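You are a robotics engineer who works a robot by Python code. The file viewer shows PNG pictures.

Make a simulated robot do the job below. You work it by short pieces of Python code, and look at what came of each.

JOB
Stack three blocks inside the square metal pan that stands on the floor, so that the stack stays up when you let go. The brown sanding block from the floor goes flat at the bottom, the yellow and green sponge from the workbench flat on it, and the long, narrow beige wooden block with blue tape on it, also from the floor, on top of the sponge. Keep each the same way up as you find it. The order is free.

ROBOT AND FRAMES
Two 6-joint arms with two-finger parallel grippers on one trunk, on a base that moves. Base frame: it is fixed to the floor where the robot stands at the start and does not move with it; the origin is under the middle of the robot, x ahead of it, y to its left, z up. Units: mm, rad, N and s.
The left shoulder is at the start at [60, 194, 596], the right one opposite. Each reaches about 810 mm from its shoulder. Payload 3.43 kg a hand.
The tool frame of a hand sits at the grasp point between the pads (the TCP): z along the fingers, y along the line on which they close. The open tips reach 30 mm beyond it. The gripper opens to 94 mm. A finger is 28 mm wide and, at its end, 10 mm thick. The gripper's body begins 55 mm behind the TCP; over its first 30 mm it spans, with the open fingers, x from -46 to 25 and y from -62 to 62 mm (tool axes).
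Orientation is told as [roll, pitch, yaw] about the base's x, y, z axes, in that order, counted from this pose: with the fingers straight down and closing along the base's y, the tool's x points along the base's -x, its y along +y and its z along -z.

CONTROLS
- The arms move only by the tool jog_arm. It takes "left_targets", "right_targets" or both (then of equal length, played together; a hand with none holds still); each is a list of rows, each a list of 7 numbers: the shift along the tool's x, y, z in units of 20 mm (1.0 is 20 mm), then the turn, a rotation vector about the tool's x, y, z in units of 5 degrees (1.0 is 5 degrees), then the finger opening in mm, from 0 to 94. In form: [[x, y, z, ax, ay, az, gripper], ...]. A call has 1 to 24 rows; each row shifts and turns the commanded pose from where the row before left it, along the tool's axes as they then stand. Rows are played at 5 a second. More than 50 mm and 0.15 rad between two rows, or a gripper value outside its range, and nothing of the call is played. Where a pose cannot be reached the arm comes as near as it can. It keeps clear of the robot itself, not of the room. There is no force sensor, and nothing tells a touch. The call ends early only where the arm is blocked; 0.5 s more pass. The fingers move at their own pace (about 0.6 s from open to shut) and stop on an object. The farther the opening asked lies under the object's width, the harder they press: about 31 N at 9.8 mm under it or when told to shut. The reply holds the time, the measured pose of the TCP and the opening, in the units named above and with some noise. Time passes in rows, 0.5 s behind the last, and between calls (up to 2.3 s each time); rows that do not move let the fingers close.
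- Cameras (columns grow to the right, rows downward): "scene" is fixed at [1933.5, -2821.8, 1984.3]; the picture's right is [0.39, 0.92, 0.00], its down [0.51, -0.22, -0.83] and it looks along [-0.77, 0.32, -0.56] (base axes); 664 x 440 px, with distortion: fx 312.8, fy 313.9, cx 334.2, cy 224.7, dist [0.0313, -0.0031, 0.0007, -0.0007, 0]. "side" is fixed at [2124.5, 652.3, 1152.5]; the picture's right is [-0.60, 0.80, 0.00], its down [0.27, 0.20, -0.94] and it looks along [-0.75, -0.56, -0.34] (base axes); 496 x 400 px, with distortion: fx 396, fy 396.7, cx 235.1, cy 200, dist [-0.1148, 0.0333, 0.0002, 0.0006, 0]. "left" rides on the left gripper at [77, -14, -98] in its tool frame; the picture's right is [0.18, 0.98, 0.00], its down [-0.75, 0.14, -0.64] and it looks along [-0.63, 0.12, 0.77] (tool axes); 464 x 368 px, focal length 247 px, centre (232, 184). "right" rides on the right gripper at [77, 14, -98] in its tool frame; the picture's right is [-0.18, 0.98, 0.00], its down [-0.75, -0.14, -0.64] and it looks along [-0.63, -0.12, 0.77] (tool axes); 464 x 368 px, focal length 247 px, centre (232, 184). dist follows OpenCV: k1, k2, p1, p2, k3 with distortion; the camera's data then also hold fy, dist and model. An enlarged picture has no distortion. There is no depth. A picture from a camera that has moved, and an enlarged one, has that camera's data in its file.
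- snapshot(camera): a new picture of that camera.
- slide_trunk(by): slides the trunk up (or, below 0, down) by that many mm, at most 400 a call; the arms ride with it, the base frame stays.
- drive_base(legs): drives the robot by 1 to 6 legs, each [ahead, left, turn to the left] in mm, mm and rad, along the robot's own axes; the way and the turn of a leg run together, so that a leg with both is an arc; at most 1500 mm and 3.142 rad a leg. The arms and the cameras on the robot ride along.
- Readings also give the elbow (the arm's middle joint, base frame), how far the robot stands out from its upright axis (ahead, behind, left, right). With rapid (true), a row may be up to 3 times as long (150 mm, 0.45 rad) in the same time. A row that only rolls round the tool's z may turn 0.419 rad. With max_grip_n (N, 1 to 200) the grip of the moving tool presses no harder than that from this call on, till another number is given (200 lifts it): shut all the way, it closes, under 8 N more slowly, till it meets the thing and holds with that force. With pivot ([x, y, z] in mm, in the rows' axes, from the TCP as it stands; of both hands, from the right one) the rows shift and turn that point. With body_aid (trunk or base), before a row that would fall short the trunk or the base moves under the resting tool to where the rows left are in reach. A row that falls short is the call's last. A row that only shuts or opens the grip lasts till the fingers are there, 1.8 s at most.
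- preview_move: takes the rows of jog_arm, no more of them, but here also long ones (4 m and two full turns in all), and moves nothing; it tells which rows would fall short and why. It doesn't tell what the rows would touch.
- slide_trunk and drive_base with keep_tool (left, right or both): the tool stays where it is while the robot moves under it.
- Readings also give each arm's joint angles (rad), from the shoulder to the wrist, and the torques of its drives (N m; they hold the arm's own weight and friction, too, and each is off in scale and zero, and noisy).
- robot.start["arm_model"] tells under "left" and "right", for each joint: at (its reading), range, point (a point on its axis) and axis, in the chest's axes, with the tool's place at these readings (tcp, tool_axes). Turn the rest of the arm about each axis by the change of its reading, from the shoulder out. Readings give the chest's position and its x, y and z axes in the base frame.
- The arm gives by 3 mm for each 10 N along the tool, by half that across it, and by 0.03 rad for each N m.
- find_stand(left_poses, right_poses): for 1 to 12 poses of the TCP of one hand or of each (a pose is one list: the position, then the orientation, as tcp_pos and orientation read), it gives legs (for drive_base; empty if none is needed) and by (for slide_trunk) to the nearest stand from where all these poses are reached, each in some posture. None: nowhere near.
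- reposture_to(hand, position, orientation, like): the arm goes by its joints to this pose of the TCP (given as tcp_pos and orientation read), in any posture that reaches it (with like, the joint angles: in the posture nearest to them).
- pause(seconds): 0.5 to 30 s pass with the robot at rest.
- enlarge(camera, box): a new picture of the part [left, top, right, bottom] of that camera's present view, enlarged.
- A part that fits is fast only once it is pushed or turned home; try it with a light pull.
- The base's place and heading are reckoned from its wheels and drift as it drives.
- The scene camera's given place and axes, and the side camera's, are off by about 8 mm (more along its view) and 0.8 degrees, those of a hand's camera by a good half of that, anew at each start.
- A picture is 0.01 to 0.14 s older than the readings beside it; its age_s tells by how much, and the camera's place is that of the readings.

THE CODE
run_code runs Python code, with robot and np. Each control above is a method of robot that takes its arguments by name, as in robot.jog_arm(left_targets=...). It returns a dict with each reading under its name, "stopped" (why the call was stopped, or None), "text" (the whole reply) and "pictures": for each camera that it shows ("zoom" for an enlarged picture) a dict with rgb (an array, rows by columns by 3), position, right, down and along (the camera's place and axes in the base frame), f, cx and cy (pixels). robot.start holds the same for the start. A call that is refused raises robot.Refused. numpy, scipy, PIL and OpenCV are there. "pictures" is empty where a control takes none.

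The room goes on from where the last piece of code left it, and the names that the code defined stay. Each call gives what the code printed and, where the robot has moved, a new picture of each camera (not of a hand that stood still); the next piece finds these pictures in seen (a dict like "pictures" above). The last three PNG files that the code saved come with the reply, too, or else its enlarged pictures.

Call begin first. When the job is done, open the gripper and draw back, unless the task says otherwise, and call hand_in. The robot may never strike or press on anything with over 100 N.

Request:
begin()

```text
The code runs in /workdir/runs/start0.
time_s: 0.0
left_tcp_pos: [402.7, 311.9, 317.6]
left_orientation: [0.0, 0.0, 0.0]
left_gripper_width: 94.2
left_joint angles: [0.377, 0.703, 0.0, 2.061, -0.949, 0.403, 0.511]
left_joint torques: [-4.26, -14.45, -0.29, -1.37, 0.02, 0.05, -0.5]
left_elbow: [277.7, 352.5, 776.1]
right_tcp_pos: [356.5, -323.2, 352.6]
right_orientation: [-0.001, -0.001, 0.0]
right_gripper_width: 94.2
right_joint angles: [0.422, 0.527, 0.0, 2.241, 2.168, -0.387, -2.649]
right_joint torques: [-3.06, -10.51, -0.19, -1.98, 0.07, 0.13, -0.02]
right_elbow: [235.0, -355.7, 808.9]
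trunk travel left (down, up): [-25.0, 565.0]
robot x, y, heading: [-1.2, -3.5, -0.001]
stands out: [457.0, 313.0, 418.0, 424.0]
chest position: [0.3, 0.2, 596.0]
chest axes: [[1.0, 0.0, 0.0], [0.0, 1.0, 0.0], [0.0, 0.0, 1.0]]
at 0 s; pictures: scene, right, left, side
```

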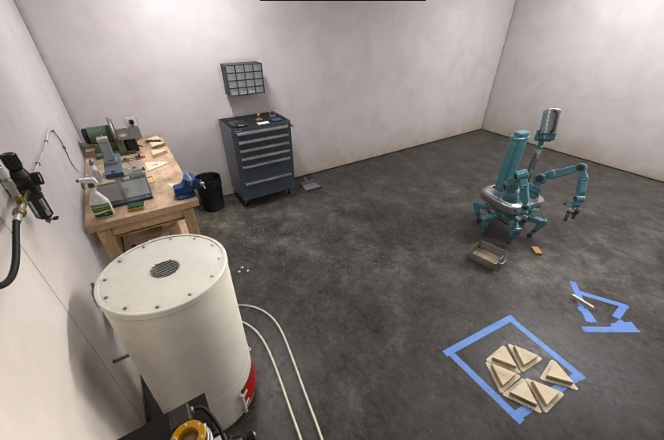

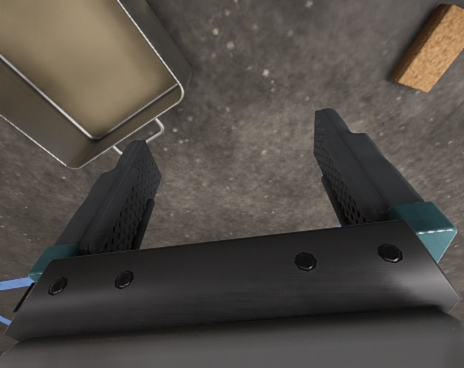

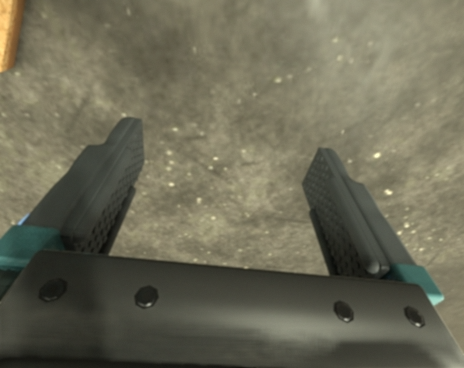

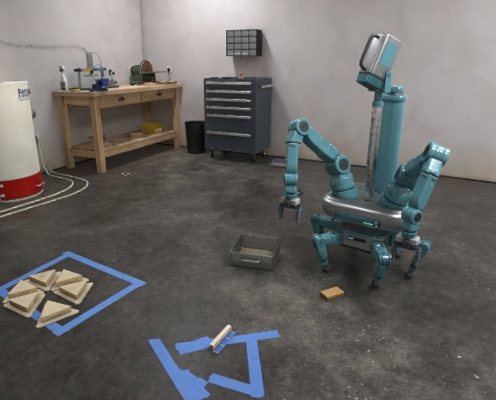

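```python
import json, os
print(robot.start.keys())
print(json.dumps(robot.start['arm_model'],default=str))
print(robot.start['text'])
for k,v in robot.start['pictures'].items(): print(k,{a:b for a,b in v.items() if a!='rgb'})
from PIL import Image
def sv(p,n): Image.fromarray(np.asarray(p['rgb']).astype(np.uint8)).save(n)
z1=robot.enlarge(camera='scene',box=[70,130,210,240])['pictures']['zoom']; sv(z1,'z1.png')
z2=robot.enlarge(camera='side',box=[140,300,290,400])['pictures']['zoom']; sv(z2,'z2.png')
z3=robot.enlarge(camera='side',box=[220,210,360,320])['pictures']['zoom']; sv(z3,'z3.png')
print({a:b for a,b in z1.items() if a!='rgb'}, z1['rgb'].shape)
```

```text
dict_keys(['stopped', 'text', 'time_s', 'left_tcp_pos', 'left_orientation', 'left_gripper_width', 'left_joint angles', 'left_joint torques', 'left_elbow', 'right_tcp_pos', 'right_orientation', 'right_gripper_width', 'right_joint angles', 'right_joint torques', 'right_elbow', 'trunk travel left (down, up)', 'robot x, y, heading', 'stands out', 'chest position', 'chest axes', 'pictures', 'arm_model'])
{"left": {"at": [0.37647, 0.70389, 0.0, 2.06088, -0.94894, 0.403, 0.51068], "range": [[-2.25147, 2.25147], [-1.46608, 2.05949], [0.0, 0.0], [0.03491, 2.56563], [-2.86234, 2.86234], [-2.00713, 2.00713], [-3.00197, 3.00197]], "point": [[60.0, 140.8, -146.8], [60.0, 194.4, 0.0], [117.5, 240.7, 60.7], [276.6, 350.3, 177.5], [337.6, 348.7, 102.7], [403.1, 312.0, -73.3], [403.1, 312.0, -143.3]], "axis": [[0.0, 0.3429, 0.9394], [-0.3676, 0.8736, -0.3189], [0.0, 0.0, 0.0], [-0.3676, 0.8736, -0.3189], [-0.3422, 0.1918, 0.9198], [0.4887, 0.8724, 0.0], [-0.0001, 0.0001, 1.0]], "slides": [false, false, false, false, false, false, false], "tcp": [403.1, 312.0, -278.3], "tool_axes": [[-1.0, -0.0001, -0.0001], [-0.0001, 1.0, -0.0001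], [0.0001, -0.0001, -1.0]]}, "right": {"at": [0.4222, 0.52674, 0.0, 2.24065, 2.1677, -0.38799, -2.65028], "range": [[-2.25147, 2.25147], [-1.46608, 2.05949], [0.0, 0.0], [0.03491, 2.56563], [-2.86234, 2.86234], [-2.00713, 2.00713], [-3.00197, 3.00197]], "point": [[60.0, -140.8, -146.8], [60.0, -194.4, 0.0], [103.8, -241.2, 70.9], [233.7, -356.1, 215.4], [293.4, -356.9, 139.5], [357.2, -322.8, -37.6], [357.2, -322.8, -107.6]], "axis": [[0.0, 0.3429, -0.9394], [0.4098, 0.8569, 0.3128], [0.0, 0.0, 0.0], [0.4098, 0.8569, 0.3128], [0.3335, 0.1784, -0.9257], [0.4719, -0.8816, 0.0001], [0.0, -0.0001, -1.0]], "slides": [false, false, false, false, false, false, false], "tcp": [357.3, -322.8, -242.6], "tool_axes": [[-1.0, -0.0001, 0.0], [-0.0001, 1.0, -0.0001], [0.0, -0.0001, -1.0]]}}
time_s: 0.0
left_tcp_pos: [402.7, 311.9, 317.6]
left_orientation: [0.0, 0.0, 0.0]
left_gripper_width: 94.2
left_joint angles: [0.377, 0.703, 0.0, 2.061, -0.949, 0.403, 0.511]
left_joint torques: [-4.26, -14.45, -0.29, -1.37, 0.02, 0.05, -0.5]
left_elbow: [277.7, 352.5, 776.1]
right_tcp_pos: [356.5, -323.2, 352.6]
right_orientation: [-0.001, -0.001, 0.0]
right_gripper_width: 94.2
right_joint angles: [0.422, 0.527, 0.0, 2.241, 2.168, -0.387, -2.649]
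right_joint torques: [-3.06, -10.51, -0.19, -1.98, 0.07, 0.13, -0.02]
right_elbow: [235.0, -355.7, 808.9]
trunk travel left (down, up): [-25.0, 565.0]
robot x, y, heading: [-1.2, -3.5, -0.001]
stands out: [457.0, 313.0, 418.0, 424.0]
chest position: [0.3, 0.2, 596.0]
chest axes: [[1.0, 0.0, 0.0], [0.0, 1.0, 0.0], [0.0, 0.0, 1.0]]
scene {'position': array([ 1933.5, -2821.8,  1984.3]), 'right': array([0.3865, 0.9223, 0.    ]), 'down': array([ 0.5136, -0.2152, -0.8306]), 'along': array([-0.7661,  0.321 , -0.5568]), 'f': 312.8, 'cx': 334.2, 'cy': 224.7, 'fy': 313.9, 'dist': array([ 0.0313, -0.0031,  0.0007, -0.0007,  0.    ]), 'model': 'radial', 'age_s': 0.013}
right {'position': array([ 278.8, -308.7,  451.7]), 'right': array([ 0.1839,  0.9829, -0.0021]), 'down': array([ 0.7537, -0.1397,  0.6421]), 'along': array([ 0.631 , -0.1197, -0.7666]), 'f': 246.8, 'cx': 232.0, 'cy': 184.0, 'age_s': 0.016}
left {'position': array([326.8, 295.4, 416.5]), 'right': array([-1.856e-01,  9.826e-01,  4.000e-04]), 'down': array([0.7543, 0.1422, 0.641 ]), 'along': array([ 0.6299,  0.1193, -0.7675]), 'f': 246.8, 'cx': 232.0, 'cy': 184.0, 'age_s': 0.037}
side {'position': array([2124.5,  652.3, 1152.5]), 'right': array([-0.5994,  0.8004,  0.    ]), 'down': array([ 0.27  ,  0.2022, -0.9414]), 'along': array([-0.7535, -0.5643, -0.3374]), 'f': 396.0, 'cx': 235.1, 'cy': 200.0, 'fy': 396.7, 'dist': array([-0.1148,  0.0333,  0.0002,  0.0006,  0.    ]), 'model': 'radial', 'age_s': 0.031}
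{'position': array([ 1933.5, -2821.8,  1984.3]), 'right': array([0.3865, 0.9223, 0.    ]), 'down': array([ 0.5136, -0.2152, -0.8306]), 'along': array([-0.7661,  0.321 , -0.5568]), 'f': 1266.1, 'cx': 1104.4, 'cy': 379.3, 'age_s': 0.013} (441, 664, 3)
at 0 s; pictures: z1.png, z2.png, z3.png
```

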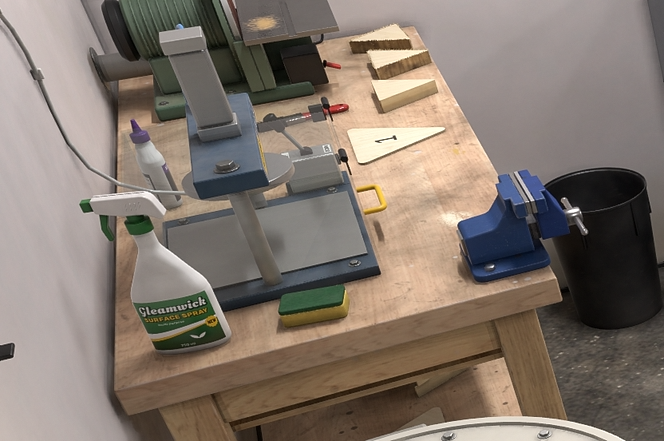

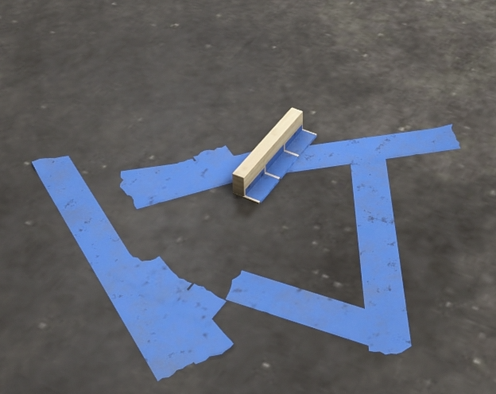

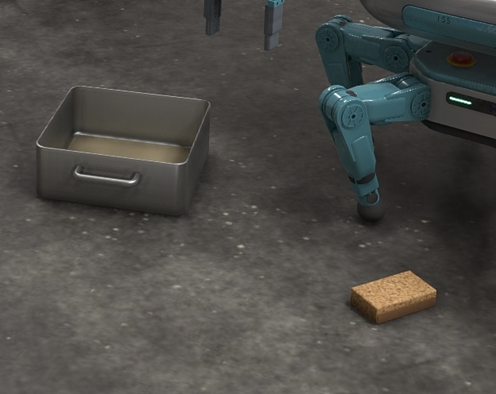

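```python
import cv2
from scipy.spatial.transform import Rotation as Rot
np.set_printoptions(precision=3,suppress=True,linewidth=150)
def ray(p,u,v):
    fx=p['f']; fy=p.get('fy',fx)
    if 'dist' in p and p['dist'] is not None:
        K=np.array([[fx,0,p['cx']],[0,fy,p['cy']],[0,0,1.]])
        x,y=cv2.undistortPoints(np.array([[[u,v]]],float),K,np.array(p['dist'],float))[0,0]
    else:
        x=(u-p['cx'])/fx; y=(v-p['cy'])/fy
    d=np.array(p['right'])*x+np.array(p['down'])*y+np.array(p['along'])
    return np.array(p['position'],float), d/np.linalg.norm(d)
def onz(p,u,v,z=0):
    o,d=ray(p,u,v); return o+d*(z-o[2])/d[2]
def tri(*obs):
    A=np.zeros((3,3));b=np.zeros(3);rs=[]
    for p,u,v in obs:
        o,d=ray(p,u,v); M=np.eye(3)-np.outer(d,d); A+=M;b+=M@o; rs.append((o,M))
    X=np.linalg.solve(A,b)
    return X,[round(float(np.linalg.norm(M@(X-o))),1) for o,M in rs]
def proj(p,X):
    d=np.array(X,float)-p['position']; c=np.array([d@p['right'],d@p['down'],d@p['along']])
    x,y=c[0]/c[2],c[1]/c[2]
    if 'dist' in p and p['dist'] is not None:
        k1,k2,p1,p2,k3=p['dist']; r2=x*x+y*y; s=1+k1*r2+k2*r2*r2+k3*r2**3
        x,y=x*s+2*p1*x*y+p2*(r2+2*x*x), y*s+p1*(r2+2*y*y)+2*p2*x*y
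    return np.array([p['cx']+p['f']*x,p['cy']+p.get('fy',p['f'])*y])
def zoom(cam,box,name):
    z=robot.enlarge(camera=cam,box=[int(b) for b in box])['pictures']['zoom']; sv(z,name); return z
S0=robot.start['pictures']
print('sponge',  ray(z1,314,299))
print('wood',onz(z2,244,197),onz(z2,258,203),onz(z2,317,134),onz(z2,233,193))
print('sand',onz(z3,376,323),onz(z3,436,305),onz(z3,351,304))
print('pan',onz(z3,40,198),onz(z3,186,215))
z4=zoom('side',[195,315,255,363],'z4.png')
z5=zoom('scene',[555,275,615,315],'z5.png')
z6=zoom('side',[40,50,200,180],'z6.png')
```

```text
sponge (array([ 1933.5, -2821.8,  1984.3]), array([-0.881, -0.204, -0.427]))
wood [1115.894 -218.083    0.   ] [1113.541 -196.613    0.   ] [ 959.566 -216.834    0.   ] [1118.778 -234.284    0.   ]
sand [488.846   9.521   0.   ] [393.193  61.029   0.   ] [465.92  -40.417   0.   ]
pan [ 489.932 -599.539    0.   ] [ 390.337 -371.856    0.   ]
at 0 s; pictures: z4.png, z5.png, z6.png
```

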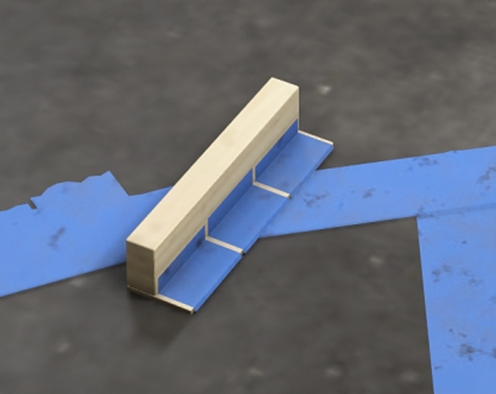

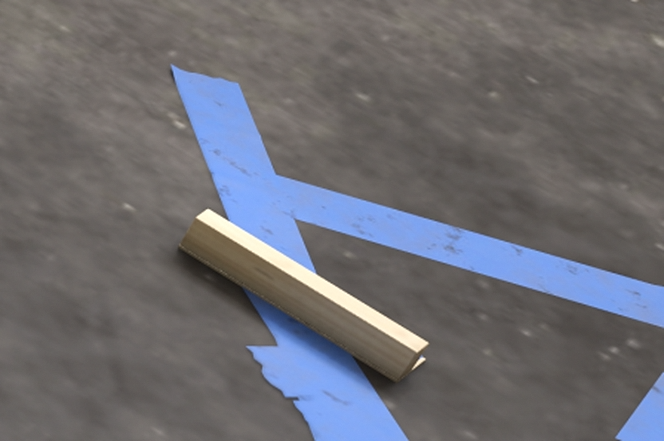

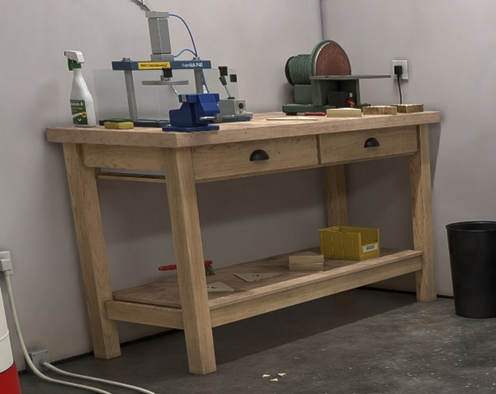

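```python
print('sponge',tri((z1,314,299),(z6,118,121)))
print('bench corner near-front top',tri((z1,558,277),(z6,177,135)))
print('bench corner near-back top',tri((z1,114,391),(z6,46,128)))
print('bench corner far-front top',tri((z1,416,27),(z6,439,112)))
print('legs',onz(z6,203,374),onz(z6,108,359),onz(z6,427,301),'bin',onz(z6,475,317))
print('wood top',tri((z4,126,238),(z5,414,352)),tri((z4,154,249),(z5,429,345)),tri((z4,273,77),(z5,196,217)),tri((z4,299,86),(z5,208,209)))
z7=zoom('scene',[60,120,330,440],'z7.png')
z8=zoom('side',[0,60,160,240],'z8.png')
z9=zoom('side',[55,70,115,110],'z9.png')
```

```text
sponge (array([ -316.668, -3345.758,   886.31 ]), [6.7, 6.7])
bench corner near-front top (array([ -297.053, -2960.155,   855.516]), [7.2, 7.2])
bench corner near-back top (array([ -190.439, -3626.702,   853.785]), [3.1, 3.1])
bench corner far-front top (array([-1880.488, -3236.497,   859.936]), [14.3, 14.3])
legs [ -268.078 -2938.078     0.   ] [ -176.992 -3413.493     0.   ] [-1670.802 -3172.435     0.   ] bin [-1558.794 -2764.317     0.   ]
wood top (array([1114.725, -240.637,   23.104]), [2.8, 2.8]) (array([1113.644, -223.027,   23.195]), [3.7, 3.7]) (array([ 962.468, -260.056,   23.61 ]), [2.6, 2.6]) (array([ 960.134, -243.342,   23.526]), [2.8, 2.8])
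at 0 s; pictures: z7.png, z8.png, z9.png
```

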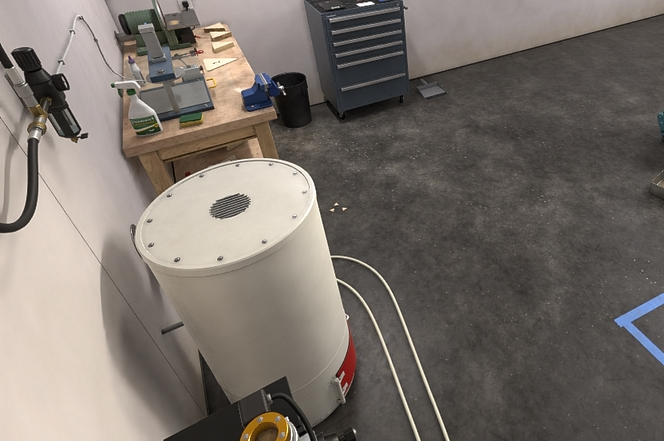

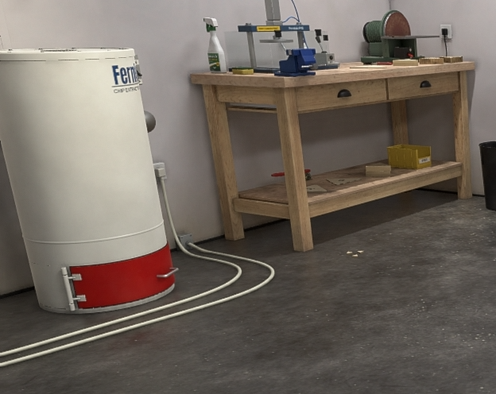

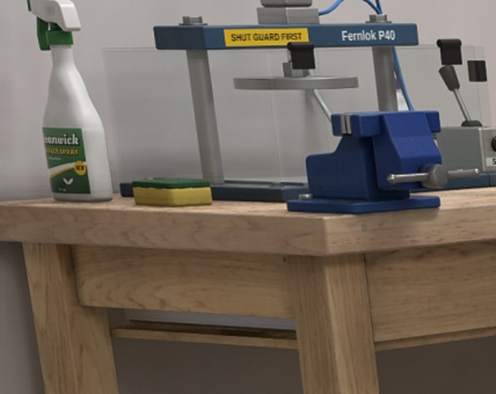

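```python
print('extractor base side',[onz(z8,*p).round() for p in [(42,308),(80,313),(120,310),(150,302),(173,290)]])
print('extractor top', tri((z7,230,206),(z8,64,50)))
print('extr top rim',[onz(z7,*p,z=1100).round() for p in [(137,245),(316,195),(255,158),(215,277)]])
print('cable outer',[onz(z8,*p).round() for p in [(0,364),(100,335),(200,305),(262,283),(272,270),(250,260),(200,250)]])
print('cable outer sc',[onz(z7,*p).round() for p in [(333,257),(365,265),(390,293),(415,360),(446,438)]])
print('scraps',[onz(z8,*p).round() for p in [(349,252),(360,251),(355,255)]],[onz(z7,*p).round() for p in [(332,209),(337,204),(344,209)]])
print('wall',[onz(z8,*p).round() for p in [(0,297),(200,243)]])
sc=S0['scene']
print('tape square',[onz(sc,*p).round() for p in [(443,351),(511,315),(586,377),(519,423)]])
print('cabinet',[onz(sc,*p).round() for p in [(245,205),(291,193)]])
print('pan',[onz(sc,*p).round() for p in [(469,260),(493,271),(506,260)]])
za=zoom('scene',[85,170,155,222],'za.png')
zb=zoom('scene',[455,190,565,280],'zb.png')
```

```text
extractor base side [array([  901., -3068.,     0.]), array([  834., -2879.,     0.]), array([  720., -2786.,     0.]), array([  596., -2786.,     0.]), array([  455., -2864.,     0.])]
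extractor top (array([  601.738, -3119.219,  1001.095]), [8.0, 8.0])
extr top rim [array([  822., -3318.,  1100.]), array([  795., -2844.,  1100.]), array([  509., -3015.,  1100.]), array([ 1023., -3118.,  1100.])]
cable outer [array([ 1236., -2554.,     0.]), array([  899., -2561.,     0.]), array([  490., -2581.,     0.]), array([  163., -2639.,     0.]), array([   19., -2780.,     0.]), array([  -14., -3015.,     0.]), array([   36., -3385.,     0.])]
cable outer sc [array([   -3., -2850.,    -0.]), array([  130., -2689.,     0.]), array([  375., -2605.,     0.]), array([  788., -2593.,     0.]), array([ 1153., -2575.,     0.])]
scraps [array([ -399., -2741.,     0.]), array([ -444., -2711.,     0.]), array([ -381., -2672.,     0.])] [array([ -431., -2791.,     0.]), array([ -469., -2752.,     0.]), array([ -400., -2717.,    -0.])]
wall [array([  949., -3366.,     0.]), array([  -37., -3514.,     0.])]
tape square [array([  977., -1585.,     0.]), array([ 922., -881.,    0.]), array([1476., -848.,    0.]), array([ 1517., -1483.,     0.])]
cabinet [array([-1636., -2538.,     0.]), array([-1722., -1918.,     0.])]
pan [array([ 275., -707.,    0.]), array([ 481., -615.,    0.]), array([ 410., -378.,    0.])]
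at 0 s; pictures: za.png, zb.png
```

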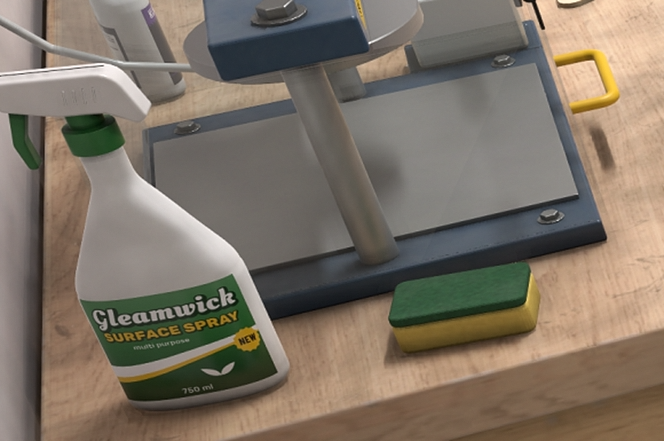

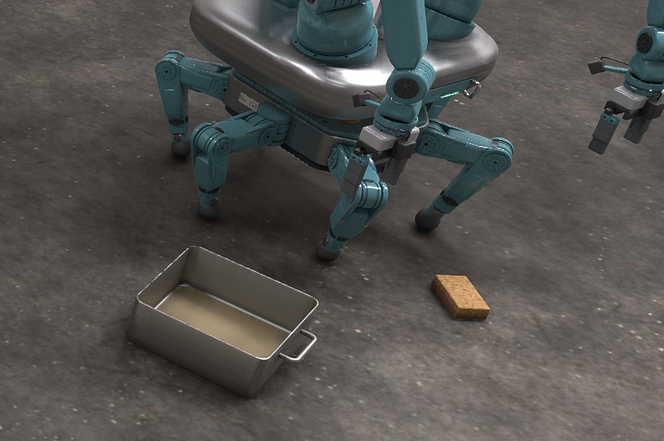

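```python
R0=np.diag([-1.,1,-1])
def Rof(o): return Rot.from_euler('xyz',o).as_matrix()@R0
def oof(R): return Rot.from_matrix(R@R0.T).as_euler('xyz')
ST={k:v for k,v in robot.start.items() if k!='pictures'}
GR={'left':94.,'right':94.}
LAST={}
def upd(r):
    for k,v in r.items():
        if k!='pictures': ST[k]=v
    for k,v in r.get('pictures',{}).items(): LAST[k]=v
    if r.get('stopped'): print('STOPPED:',r['stopped'])
    return r
def pose(h): return np.array(ST[h+'_tcp_pos'],float),Rof(ST[h+'_orientation'])
def rows_to(p0,Ra,p1,Rb,g,step=40,astep=0.12,nmin=1):
    rv=Rot.from_matrix(Ra.T@Rb).as_rotvec()
    n=int(max(nmin,np.ceil(np.linalg.norm(p1-p0)/step),np.ceil(np.linalg.norm(rv)/astep)))
    rows=[];R=Ra.copy()
    for i in range(n):
        d=R.T@((p1-p0)/n)
        rows.append([*(d/20),*(np.degrees(rv/n)/5),g])
        R=R@Rot.from_rotvec(rv/n).as_matrix()
    return [[float(x) for x in r] for r in rows]
def show(h):
    print(h,'tcp',ST[h+'_tcp_pos'],'ori',ST[h+'_orientation'],'w',ST[h+'_gripper_width'],'q',ST[h+'_joint angles'],'elbow',ST[h+'_elbow'])
def move(h,p=None,o=None,g=None,step=40,astep=0.12,quiet=False,**kw):
    p0,Ra=pose(h)
    p1=p0 if p is None else np.array(p,float)
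    Rb=Ra if o is None else (np.array(o) if np.ndim(o)==2 else Rof(o))
    if g is not None: GR[h]=float(g)
    rows=rows_to(p0,Ra,p1,Rb,GR[h],step,astep)
    for i in range(0,len(rows),24):
        r=upd(robot.jog_arm(**{h+'_targets':rows[i:i+24]},**kw))
        if r.get('stopped'): break
    pe,Re=pose(h)
    e=np.linalg.norm(pe-p1); ae=np.linalg.norm(Rot.from_matrix(Re.T@Rb).as_rotvec())
    if not quiet: show(h)
    if e>4 or ae>0.03: print('  !! off by',round(e,1),round(ae,3)); print(r['text'][:600])
    return r
def prev(h,*poses):
    p0,Ra=pose(h); rows=[]
    for p,o in poses:
        Rb=np.array(o) if np.ndim(o)==2 else Rof(o); p=np.array(p,float)
        rows+=rows_to(p0,Ra,p,Rb,GR[h],step=150,astep=0.5); p0,Ra=p,Rb
    r=robot.preview_move(**{h+'_targets':rows}); print(r['text']); return r
def snap(c):
    r=robot.snapshot(camera=c); upd(r); return r['pictures'][c]
r=prev('right',([330,-480,400],[0,0.45,-0.8]))
r=prev('right',([430,10,200],[0,0,-0.49]),([430,10,32],[0,0,-0.49]))
r=prev('right',([340,-540,200],[0,0,-1.15]),([340,-540,35],[0,0,-1.15]))
print(r.keys())
```

```text
every row is in reach
every row is in reach
every row is in reach
dict_keys(['stopped', 'text', 'every row is in reach', 'pictures'])
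at 0 s; pictures: scene, side
```

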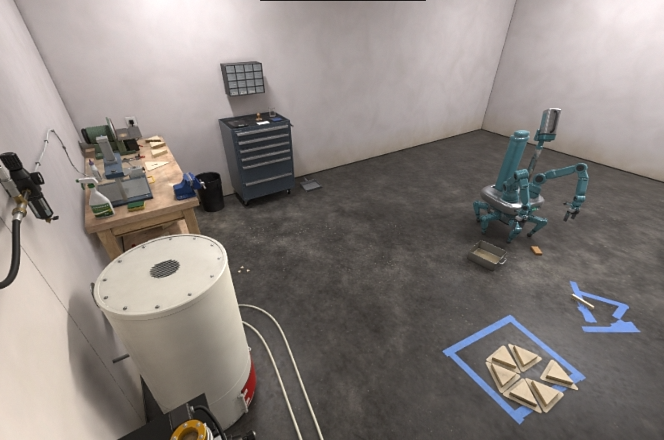

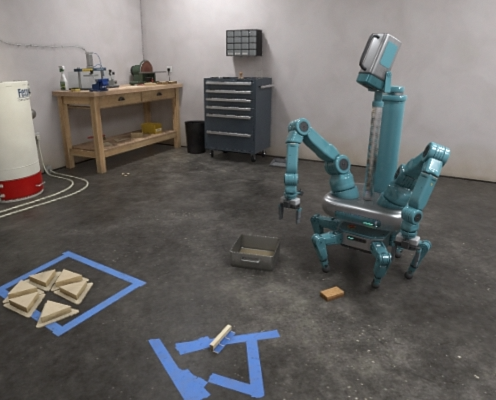

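```python
r=move('right',[350,-440,330],[0,0,-1.2])
pA=snap('right'); print({a:b for a,b in pA.items() if a!='rgb'})
def up2(p,name,s=2):
    Image.fromarray(np.asarray(p['rgb']).astype(np.uint8)).resize((p['rgb'].shape[1]*s,p['rgb'].shape[0]*s),Image.BICUBIC).save(name)
up2(pA,'a.png')
```

```text
right tcp [351.9, -437.7, 329.1] ori [0.0, 0.006, -1.199] w 94.2 q [0.71, 0.586, 0.0, 1.991, 2.463, -0.421, -2.049] elbow [213.6, -404.9, 784.0]
{'position': array([ 337.1, -362.9,  428.2]), 'right': array([ 0.982,  0.187, -0.002]), 'down': array([ 0.145, -0.757,  0.637]), 'along': array([ 0.118, -0.626, -0.77 ]), 'f': 246.8, 'cx': 232.0, 'cy': 184.0, 'age_s': 0.02}
at 3 s; pictures: scene, right, side, a.png
```

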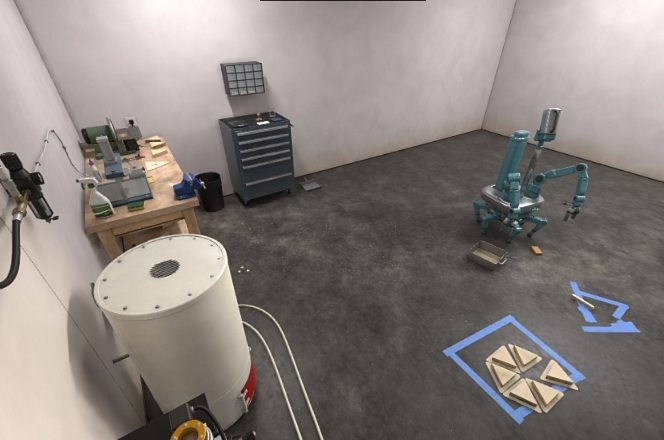

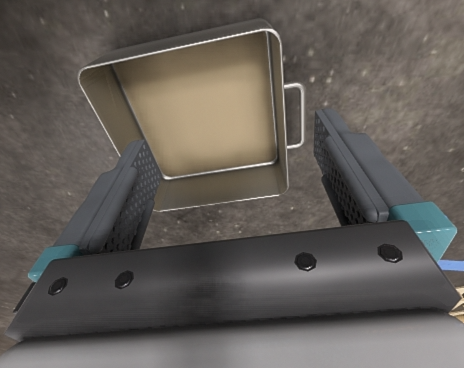

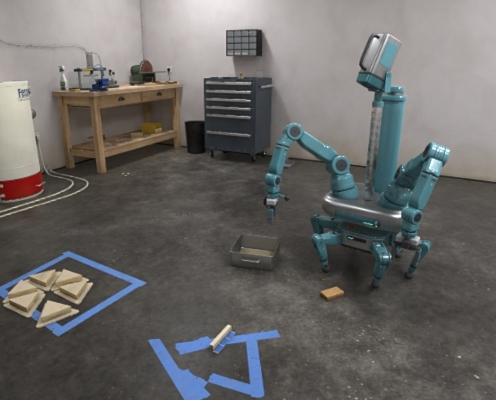

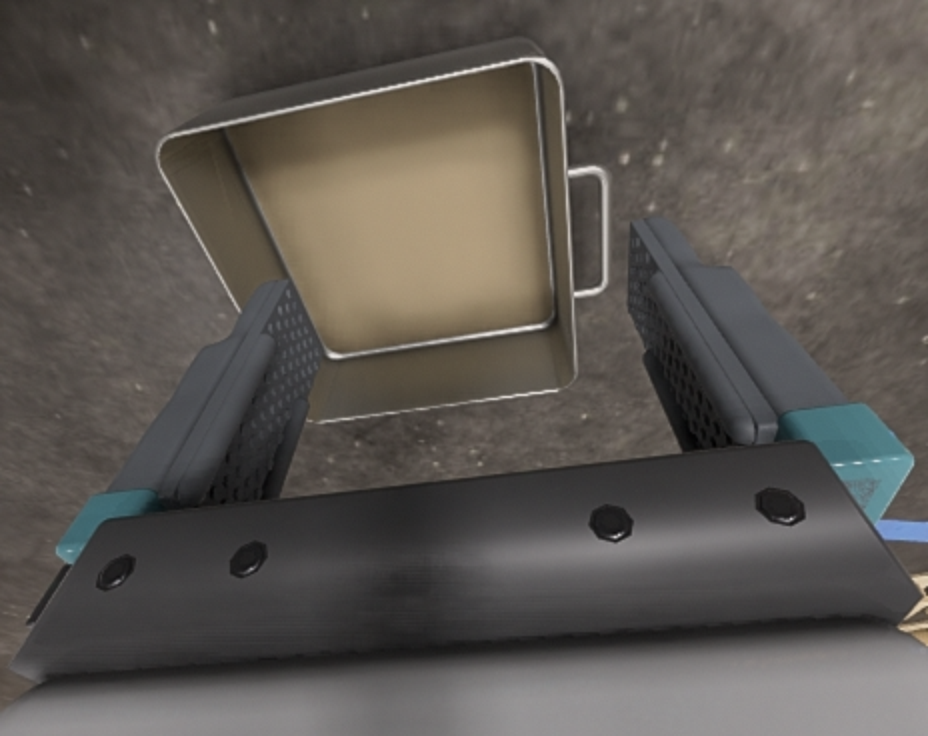

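```python
def h2(u,v): return (u-0.5)/2,(v-0.5)/2
print(tri((pA,*h2(556,64)),(z3,187,163),(zb,318,300)))
print(tri((pA,*h2(573,386)),(z3,38,144),(zb,265,360)))
print(tri((pA,*h2(163,141)),(z3,209,101),(zb,192,246)))
print(tri((z3,74,87),(zb,136,298)))
for z in (95,105):
    print(z,[onz(pA,*h2(*p),z=z).round() for p in [(190,131),(530,59),(563,90),(576,365),(555,391),(320,422),(238,310),(161,170)]])
print('bottom',[onz(pA,*h2(*p),z=3).round() for p in [(330,357),(552,324),(533,65),(226,135)]])
r=move('right',[380,-300,300],[0,0,-0.3])
r=move('right',[360,-10,220],[0,0,0.0])
pB=snap('right'); up2(pB,'b.png')
```

```text
(array([ 391.236, -387.539,   94.905]), [12.5, 12.7, 0.5])
(array([ 482.617, -620.432,   97.224]), [10.4, 10.1, 4.1])
(array([ 158.042, -479.782,   90.895]), [8.9, 8.5, 1.4])
(array([ 245.324, -705.651,   88.309]), [1.7, 1.7])
95 [array([ 183., -476.,   95.]), array([ 382., -399.,   95.]), array([ 405., -411.,   95.]), array([ 483., -612.,   95.]), array([ 474., -644.,   95.]), array([ 264., -726.,   95.]), array([ 199., -608.,   95.]), array([ 160., -505.,   95.])]
105 [array([ 187., -473.,  105.]), array([ 380., -398.,  105.]), array([ 403., -409.,  105.]), array([ 478., -604.,  105.]), array([ 470., -636.,  105.]), array([ 266., -715.,  105.]), array([ 203., -601.,  105.]), array([ 165., -501.,  105.])]
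bottom [array([ 254., -720.,    3.]), array([ 480., -632.,    3.]), array([ 397., -412.,    3.]), array([ 168., -505.,    3.])]
right tcp [379.4, -301.6, 300.5] ori [-0.002, -0.003, -0.299] w 94.2 q [0.389, 0.73, 0.0, 2.152, 1.916, -0.346, -2.051] elbow [279.0, -355.3, 767.4]
right tcp [358.7, -10.9, 220.1] ori [-0.007, 0.002, -0.003] w 94.2 q [-0.368, 1.278, 0.0, 1.969, 1.663, -0.333, -1.272] elbow [354.7, -106.7, 691.9]
at 7 s; pictures: scene, right, side, b.png
```

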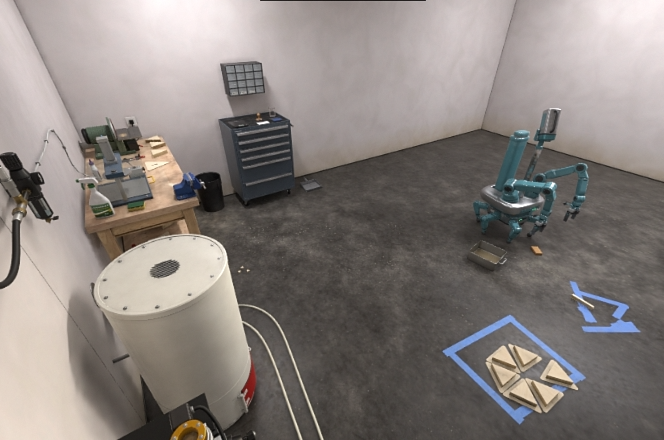

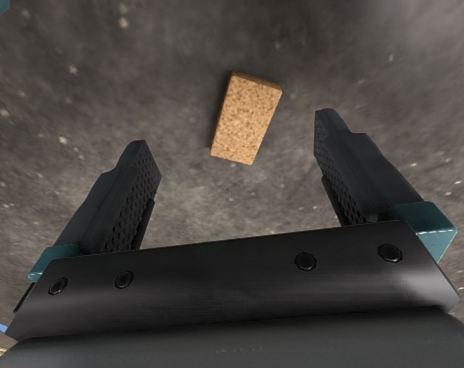

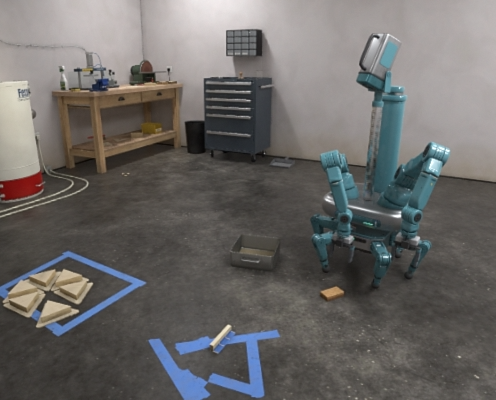

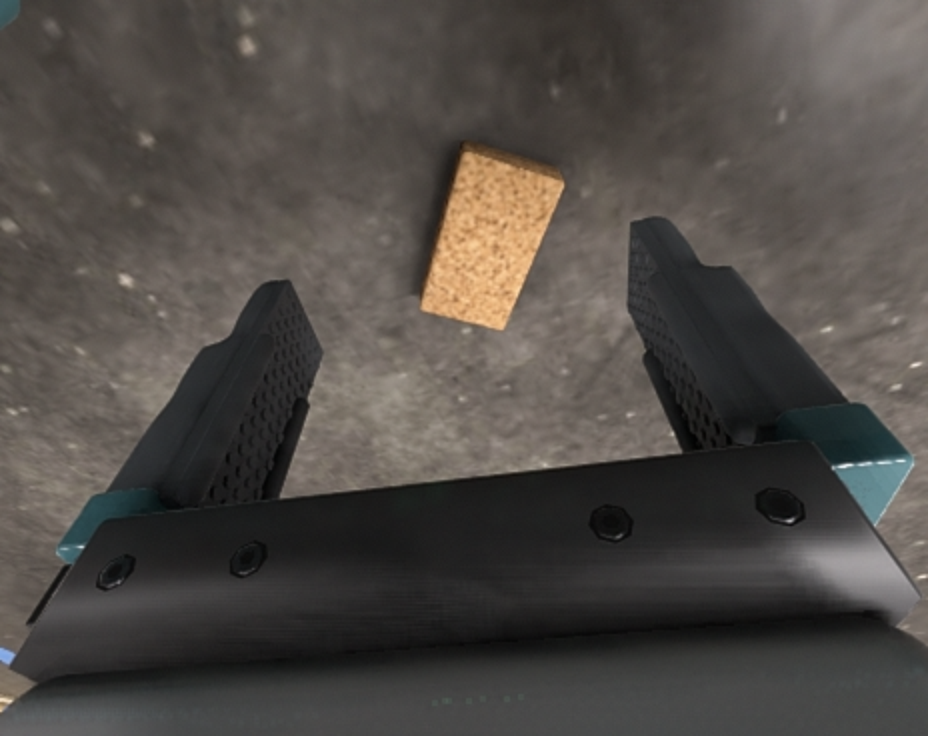

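```python
cs=[(463,149),(565,184),(503,330),(420,308)]
for z in (20,25,30):
    P=np.array([onz(pB,*h2(*c),z=z) for c in cs]); print(z,P.round().tolist(),P.mean(0),np.linalg.norm(P-np.roll(P,1,0),axis=1))
d=(P[3]-P[0])+(P[2]-P[1]); print(np.arctan2(d[1],d[0]))
c=P.mean(0)
r=move('right',[c[0],c[1],120],[0,0,np.arctan2(d[1],d[0])])
pC=snap('right'); up2(pC,'c.png')
zc=zoom('side',[305,250,365,310],'zc.png')
```

```text
20 [[363.0, -15.0, 20.0], [394.0, 41.0, 20.0], [493.0, -10.0, 20.0], [463.0, -66.0, 20.0]] [428.05  -12.538  20.   ] [111.837  63.882 111.22   62.828]
25 [[362.0, -15.0, 25.0], [392.0, 40.0, 25.0], [489.0, -10.0, 25.0], [460.0, -64.0, 25.0]] [425.568 -12.262  25.   ] [109.954  62.806 109.347  61.77 ]
30 [[360.0, -14.0, 30.0], [390.0, 40.0, 30.0], [485.0, -10.0, 30.0], [457.0, -63.0, 30.0]] [423.087 -11.985  30.   ] [108.07   61.73  107.474  60.712]
-0.47316797747040173
right tcp [422.6, -10.6, 118.8] ori [0.007, 0.003, -0.474] w 94.2 q [-0.208, 1.583, 0.0, 1.494, 1.943, -0.361, -1.272] elbow [370.5, -119.9, 579.4]
at 8 s; pictures: scene, right, side, c.png, zc.png
```

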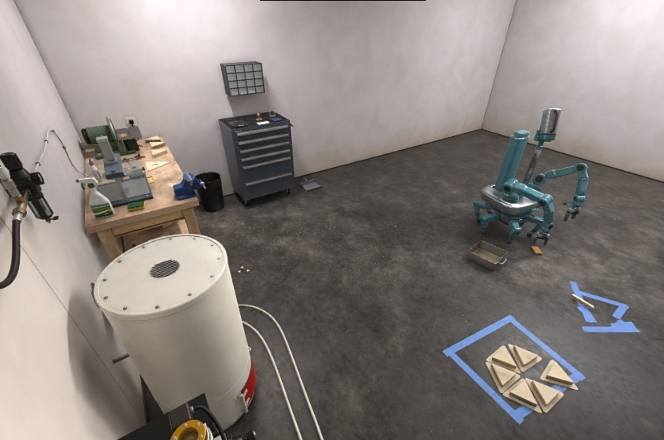

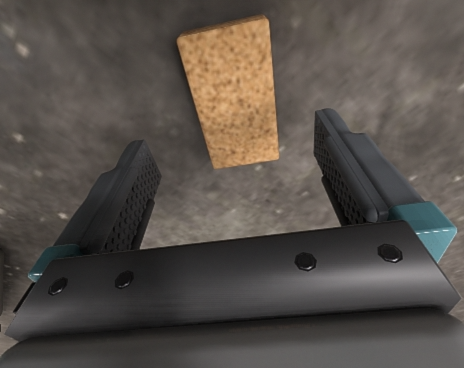

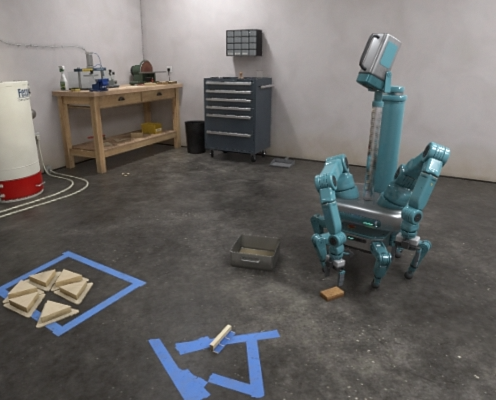

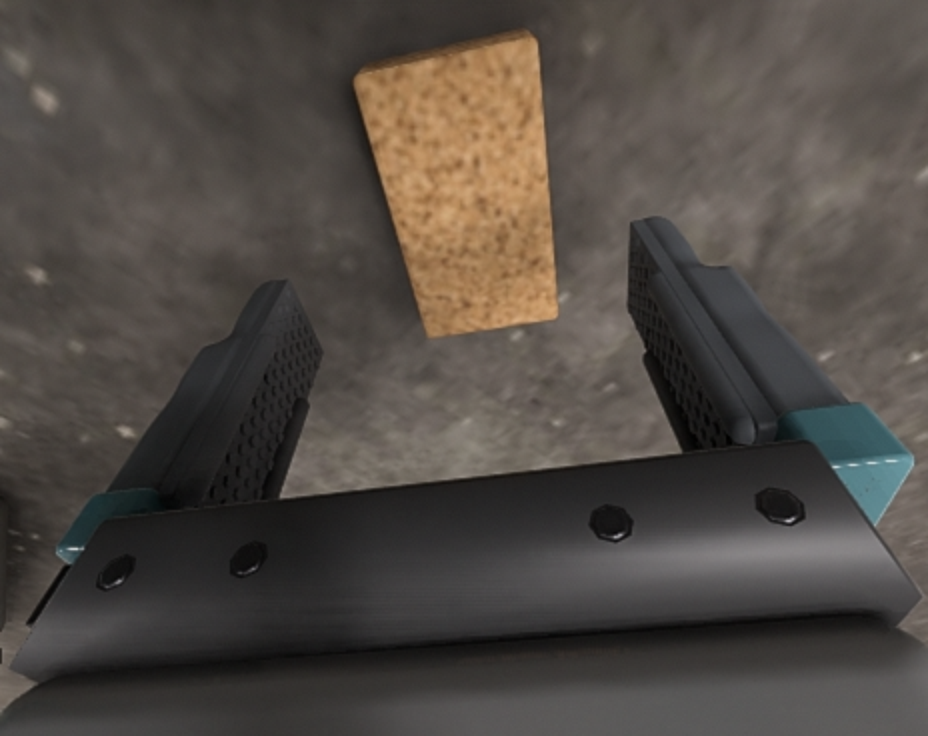

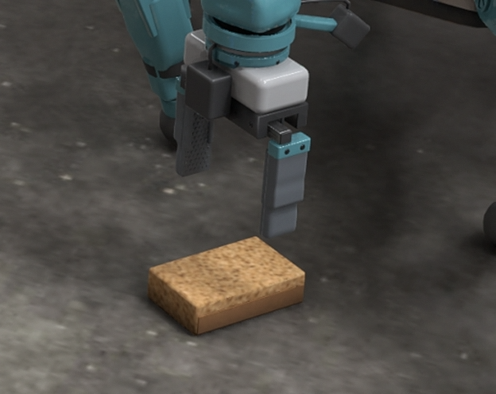

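```python
cs2=[(354,76),(539,37),(558,318),(427,338)]
T=[tri((pB,*h2(*a)),(pC,*h2(*b))) for a,b in zip(cs,cs2)]
for t in T: print(t)
P=np.array([onz(pC,*h2(*c),z=25) for c in cs2]); print(P,P.mean(0),np.linalg.norm(P-np.roll(P,1,0),axis=1))
d=(P[3]-P[0])+(P[2]-P[1]); print(np.arctan2(d[1],d[0]))
p,R=pose('right')
for t in [(14,47,30),(-14,47,30),(14,-47,30),(-14,-47,30)]:
    print(t,proj(pC,p+R@np.array(t))*2+0.5, proj(zc,p+R@np.array(t)))
# finger tips back-projected on tool plane z=30
for uv in [(632,221),(628,305),(288,281),(323,352)]:
    o,dd=ray(pC,*h2(*uv)); o=R.T@(o-p); dd=R.T@dd; print(o+dd*(30-o[2])/dd[2])
print([proj(zc,x) for x in P])
a=onz(zc,197,334); print(a, [proj(zc,a+[0,0,h]) for h in (20,25,30)])
```

```text
(array([362.198, -14.561,  21.796]), [0.5, 0.5])
(array([391.103,  41.182,  26.036]), [1.1, 1.1])
(array([492.764, -10.322,  20.053]), [0.2, 0.2])
(array([459.928, -64.49 ,  25.626]), [0.5, 0.5])
[[361.868 -13.318  25.   ]
 [390.871  42.302  25.   ]
 [489.653  -9.271  25.   ]
 [460.807 -65.082  25.   ]] [425.8   -11.342  25.   ] [111.662  62.729 111.434  62.825]
-0.481594840308461
(14, 47, 30) [634.457 220.384] [267.93  214.593]
(-14, 47, 30) [631.215 306.433] [239.596 223.13 ]
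(14, -47, 30) [306.467 276.442] [191.695 159.783]
(-14, -47, 30) [339.132 350.619] [164.035 167.679]
[13.932 46.359 30.   ]
[-13.302  46.022  30.   ]
[ 13.54  -52.941  30.   ]
[-13.598 -52.427  30.   ]
[array([236.04 , 225.975]), array([286.37 , 263.985]), array([174.308, 297.953]), array([125.482, 258.219])]
[489.321  11.739   0.   ] [array([198.91 , 312.376]), array([199.42 , 306.901]), array([199.931, 301.416])]
at 8 s; pictures: none, as the robot has not moved
```

```python
r=move('right',[426.8,-9.3,65],[0,0,-0.48],step=25)
r=move('right',[426.8,-9.3,36],[0,0,-0.48],step=12)
pD=snap('right'); up2(pD,'c.png')
zc=zoom('side',[305,260,365,310],'zc.png')
print(ST['right_joint torques'])
```

```text
right tcp [428.0, -10.5, 65.7] ori [-0.005, 0.005, -0.473] w 94.2 q [-0.166, 1.758, 0.0, 1.267, 2.04, -0.391, -1.422] elbow [363.5, -114.5, 527.1]
right tcp [427.4, -8.4, 36.2] ori [0.003, -0.001, -0.481] w 94.2 q [-0.143, 1.857, 0.0, 1.141, 2.054, -0.391, -1.456] elbow [353.0, -111.8, 491.8]
[-4.9, -13.43, -0.09, -1.76, -0.03, 0.24, 0.01]
at 10 s; pictures: scene, right, side, c.png, zc.png
```

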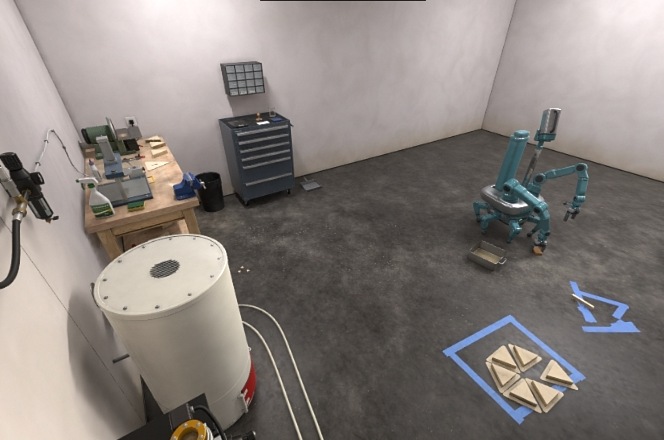

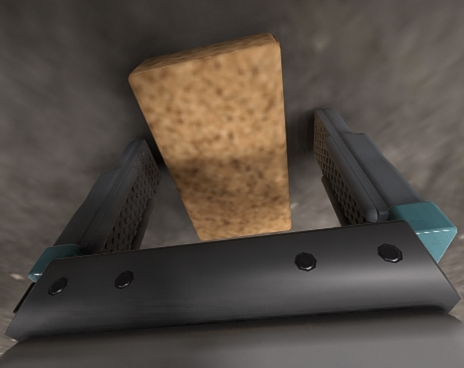

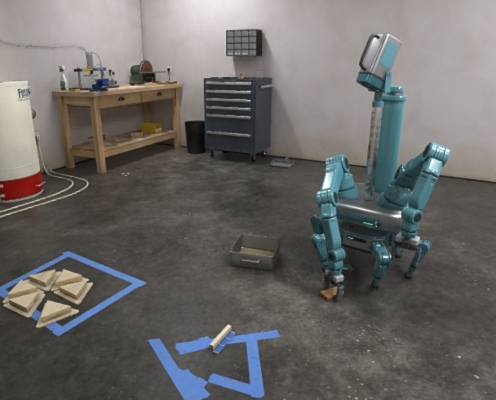

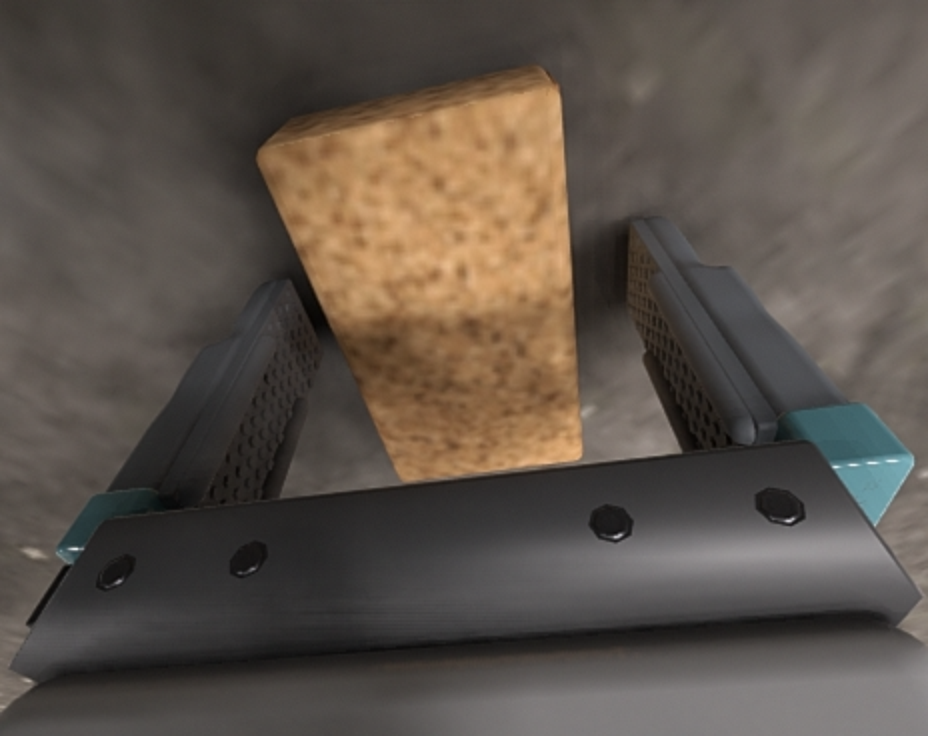

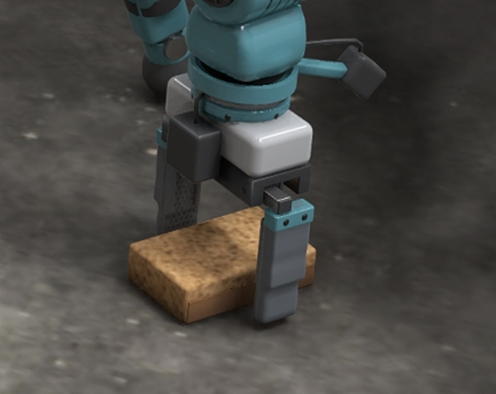

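```python
def grip(h,g,n=3,**kw):
    GR[h]=float(g)
    r=upd(robot.jog_arm(**{h+'_targets':[[0,0,0,0,0,0,float(g)]]*n},**kw)); show(h); return r
r=grip('right',0,4,max_grip_n=20)
pE=snap('right'); up2(pE,'c.png'); GRASP_SAND=pose('right')
p,R=pose('right')
r=move('right',p+[0,0,60],step=15)
pF=snap('right'); up2(pF,'d.png')
zc=zoom('side',[305,250,365,310],'zc.png')
```

```text
right tcp [427.3, -8.4, 36.2] ori [0.005, -0.001, -0.481] w 61.2 q [-0.143, 1.857, 0.0, 1.143, 2.053, -0.391, -1.454] elbow [353.0, -111.8, 491.8]
right tcp [427.4, -8.1, 95.2] ori [0.005, -0.002, -0.479] w 61.2 q [-0.195, 1.663, 0.0, 1.388, 1.984, -0.374, -1.325] elbow [370.8, -113.2, 555.1]
at 14 s; pictures: scene, right, side, c.png, d.png, zc.png
```

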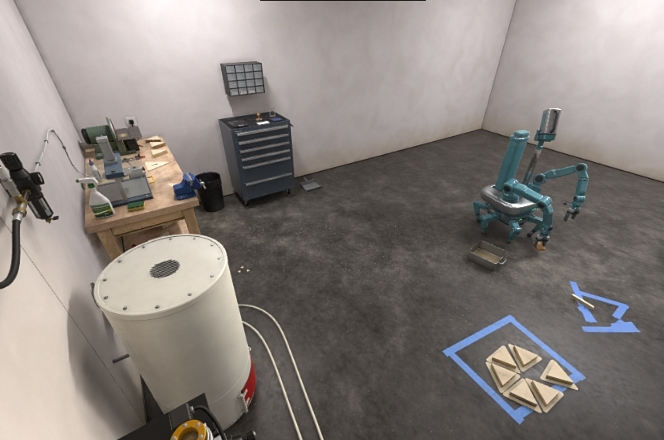

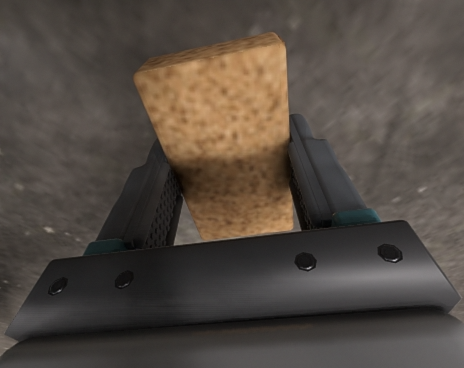

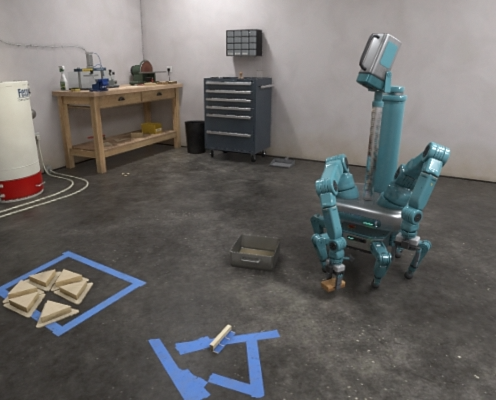

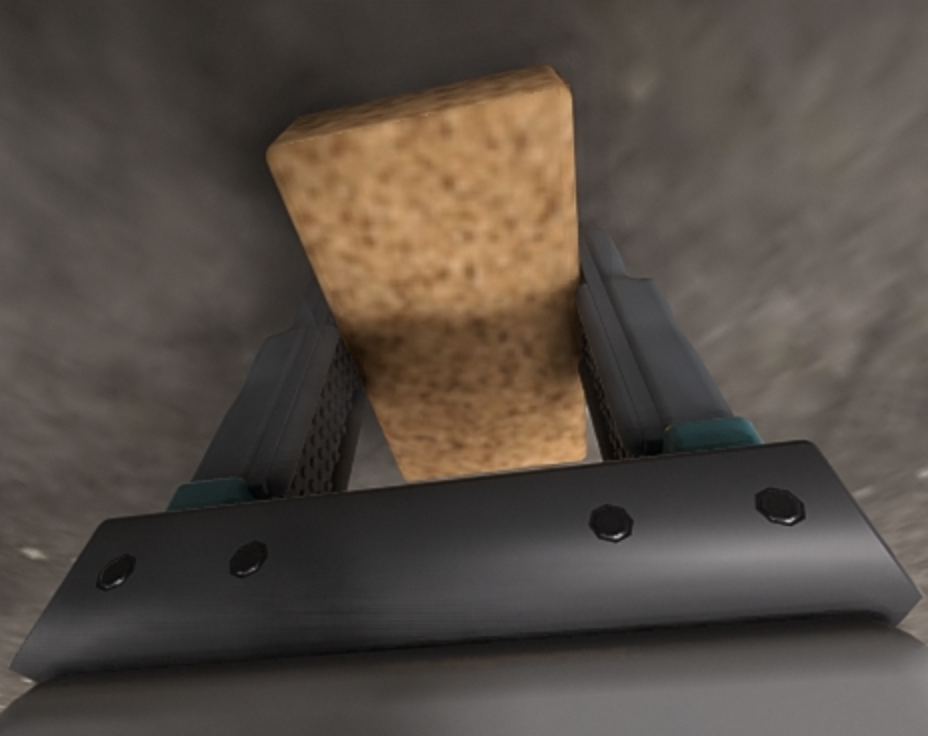

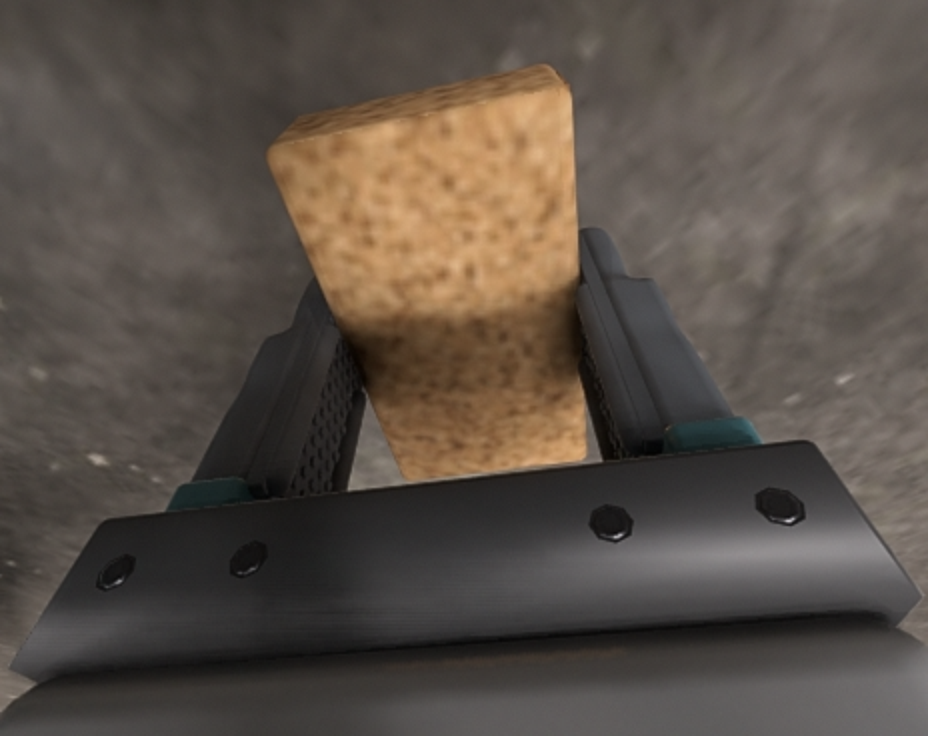

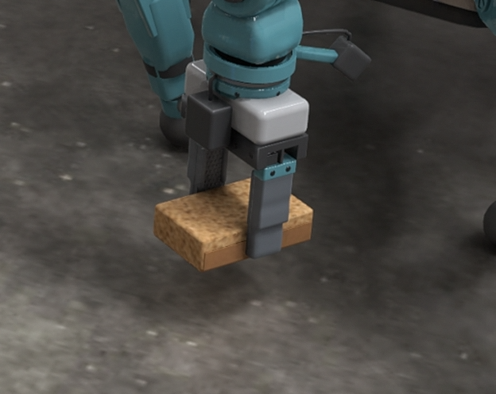

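```python
r=move('right',[427,-20,230],[0,0,-0.48],step=30)
r=move('right',[400,-330,230],[0,0,-0.9],step=35)
r=move('right',[324,-560,200],[0,0,-1.2],step=30)
pG=snap('right'); up2(pG,'c.png')
zc=zoom('side',[215,195,305,280],'zc.png')
zd=zoom('scene',[455,215,525,280],'zd.png')
```

```text
right tcp [426.9, -17.4, 232.1] ori [-0.001, -0.004, -0.482] w 31.4 q [-0.295, 1.258, 0.0, 1.765, 2.133, -0.401, -1.377] elbow [359.3, -129.7, 688.8]
right tcp [400.0, -331.4, 229.9] ori [-0.001, 0.002, -0.902] w 0.0 q [0.497, 0.944, 0.0, 1.93, 1.866, -0.323, -1.501] elbow [308.2, -373.4, 697.0]
right tcp [322.6, -562.0, 200.2] ori [0.002, 0.001, -1.202] w 0.0 q [1.002, 0.991, 0.0, 1.482, 2.667, -0.412, -2.531] elbow [213.7, -468.4, 650.7]
at 20 s; pictures: scene, right, side, c.png, zc.png, zd.png
```

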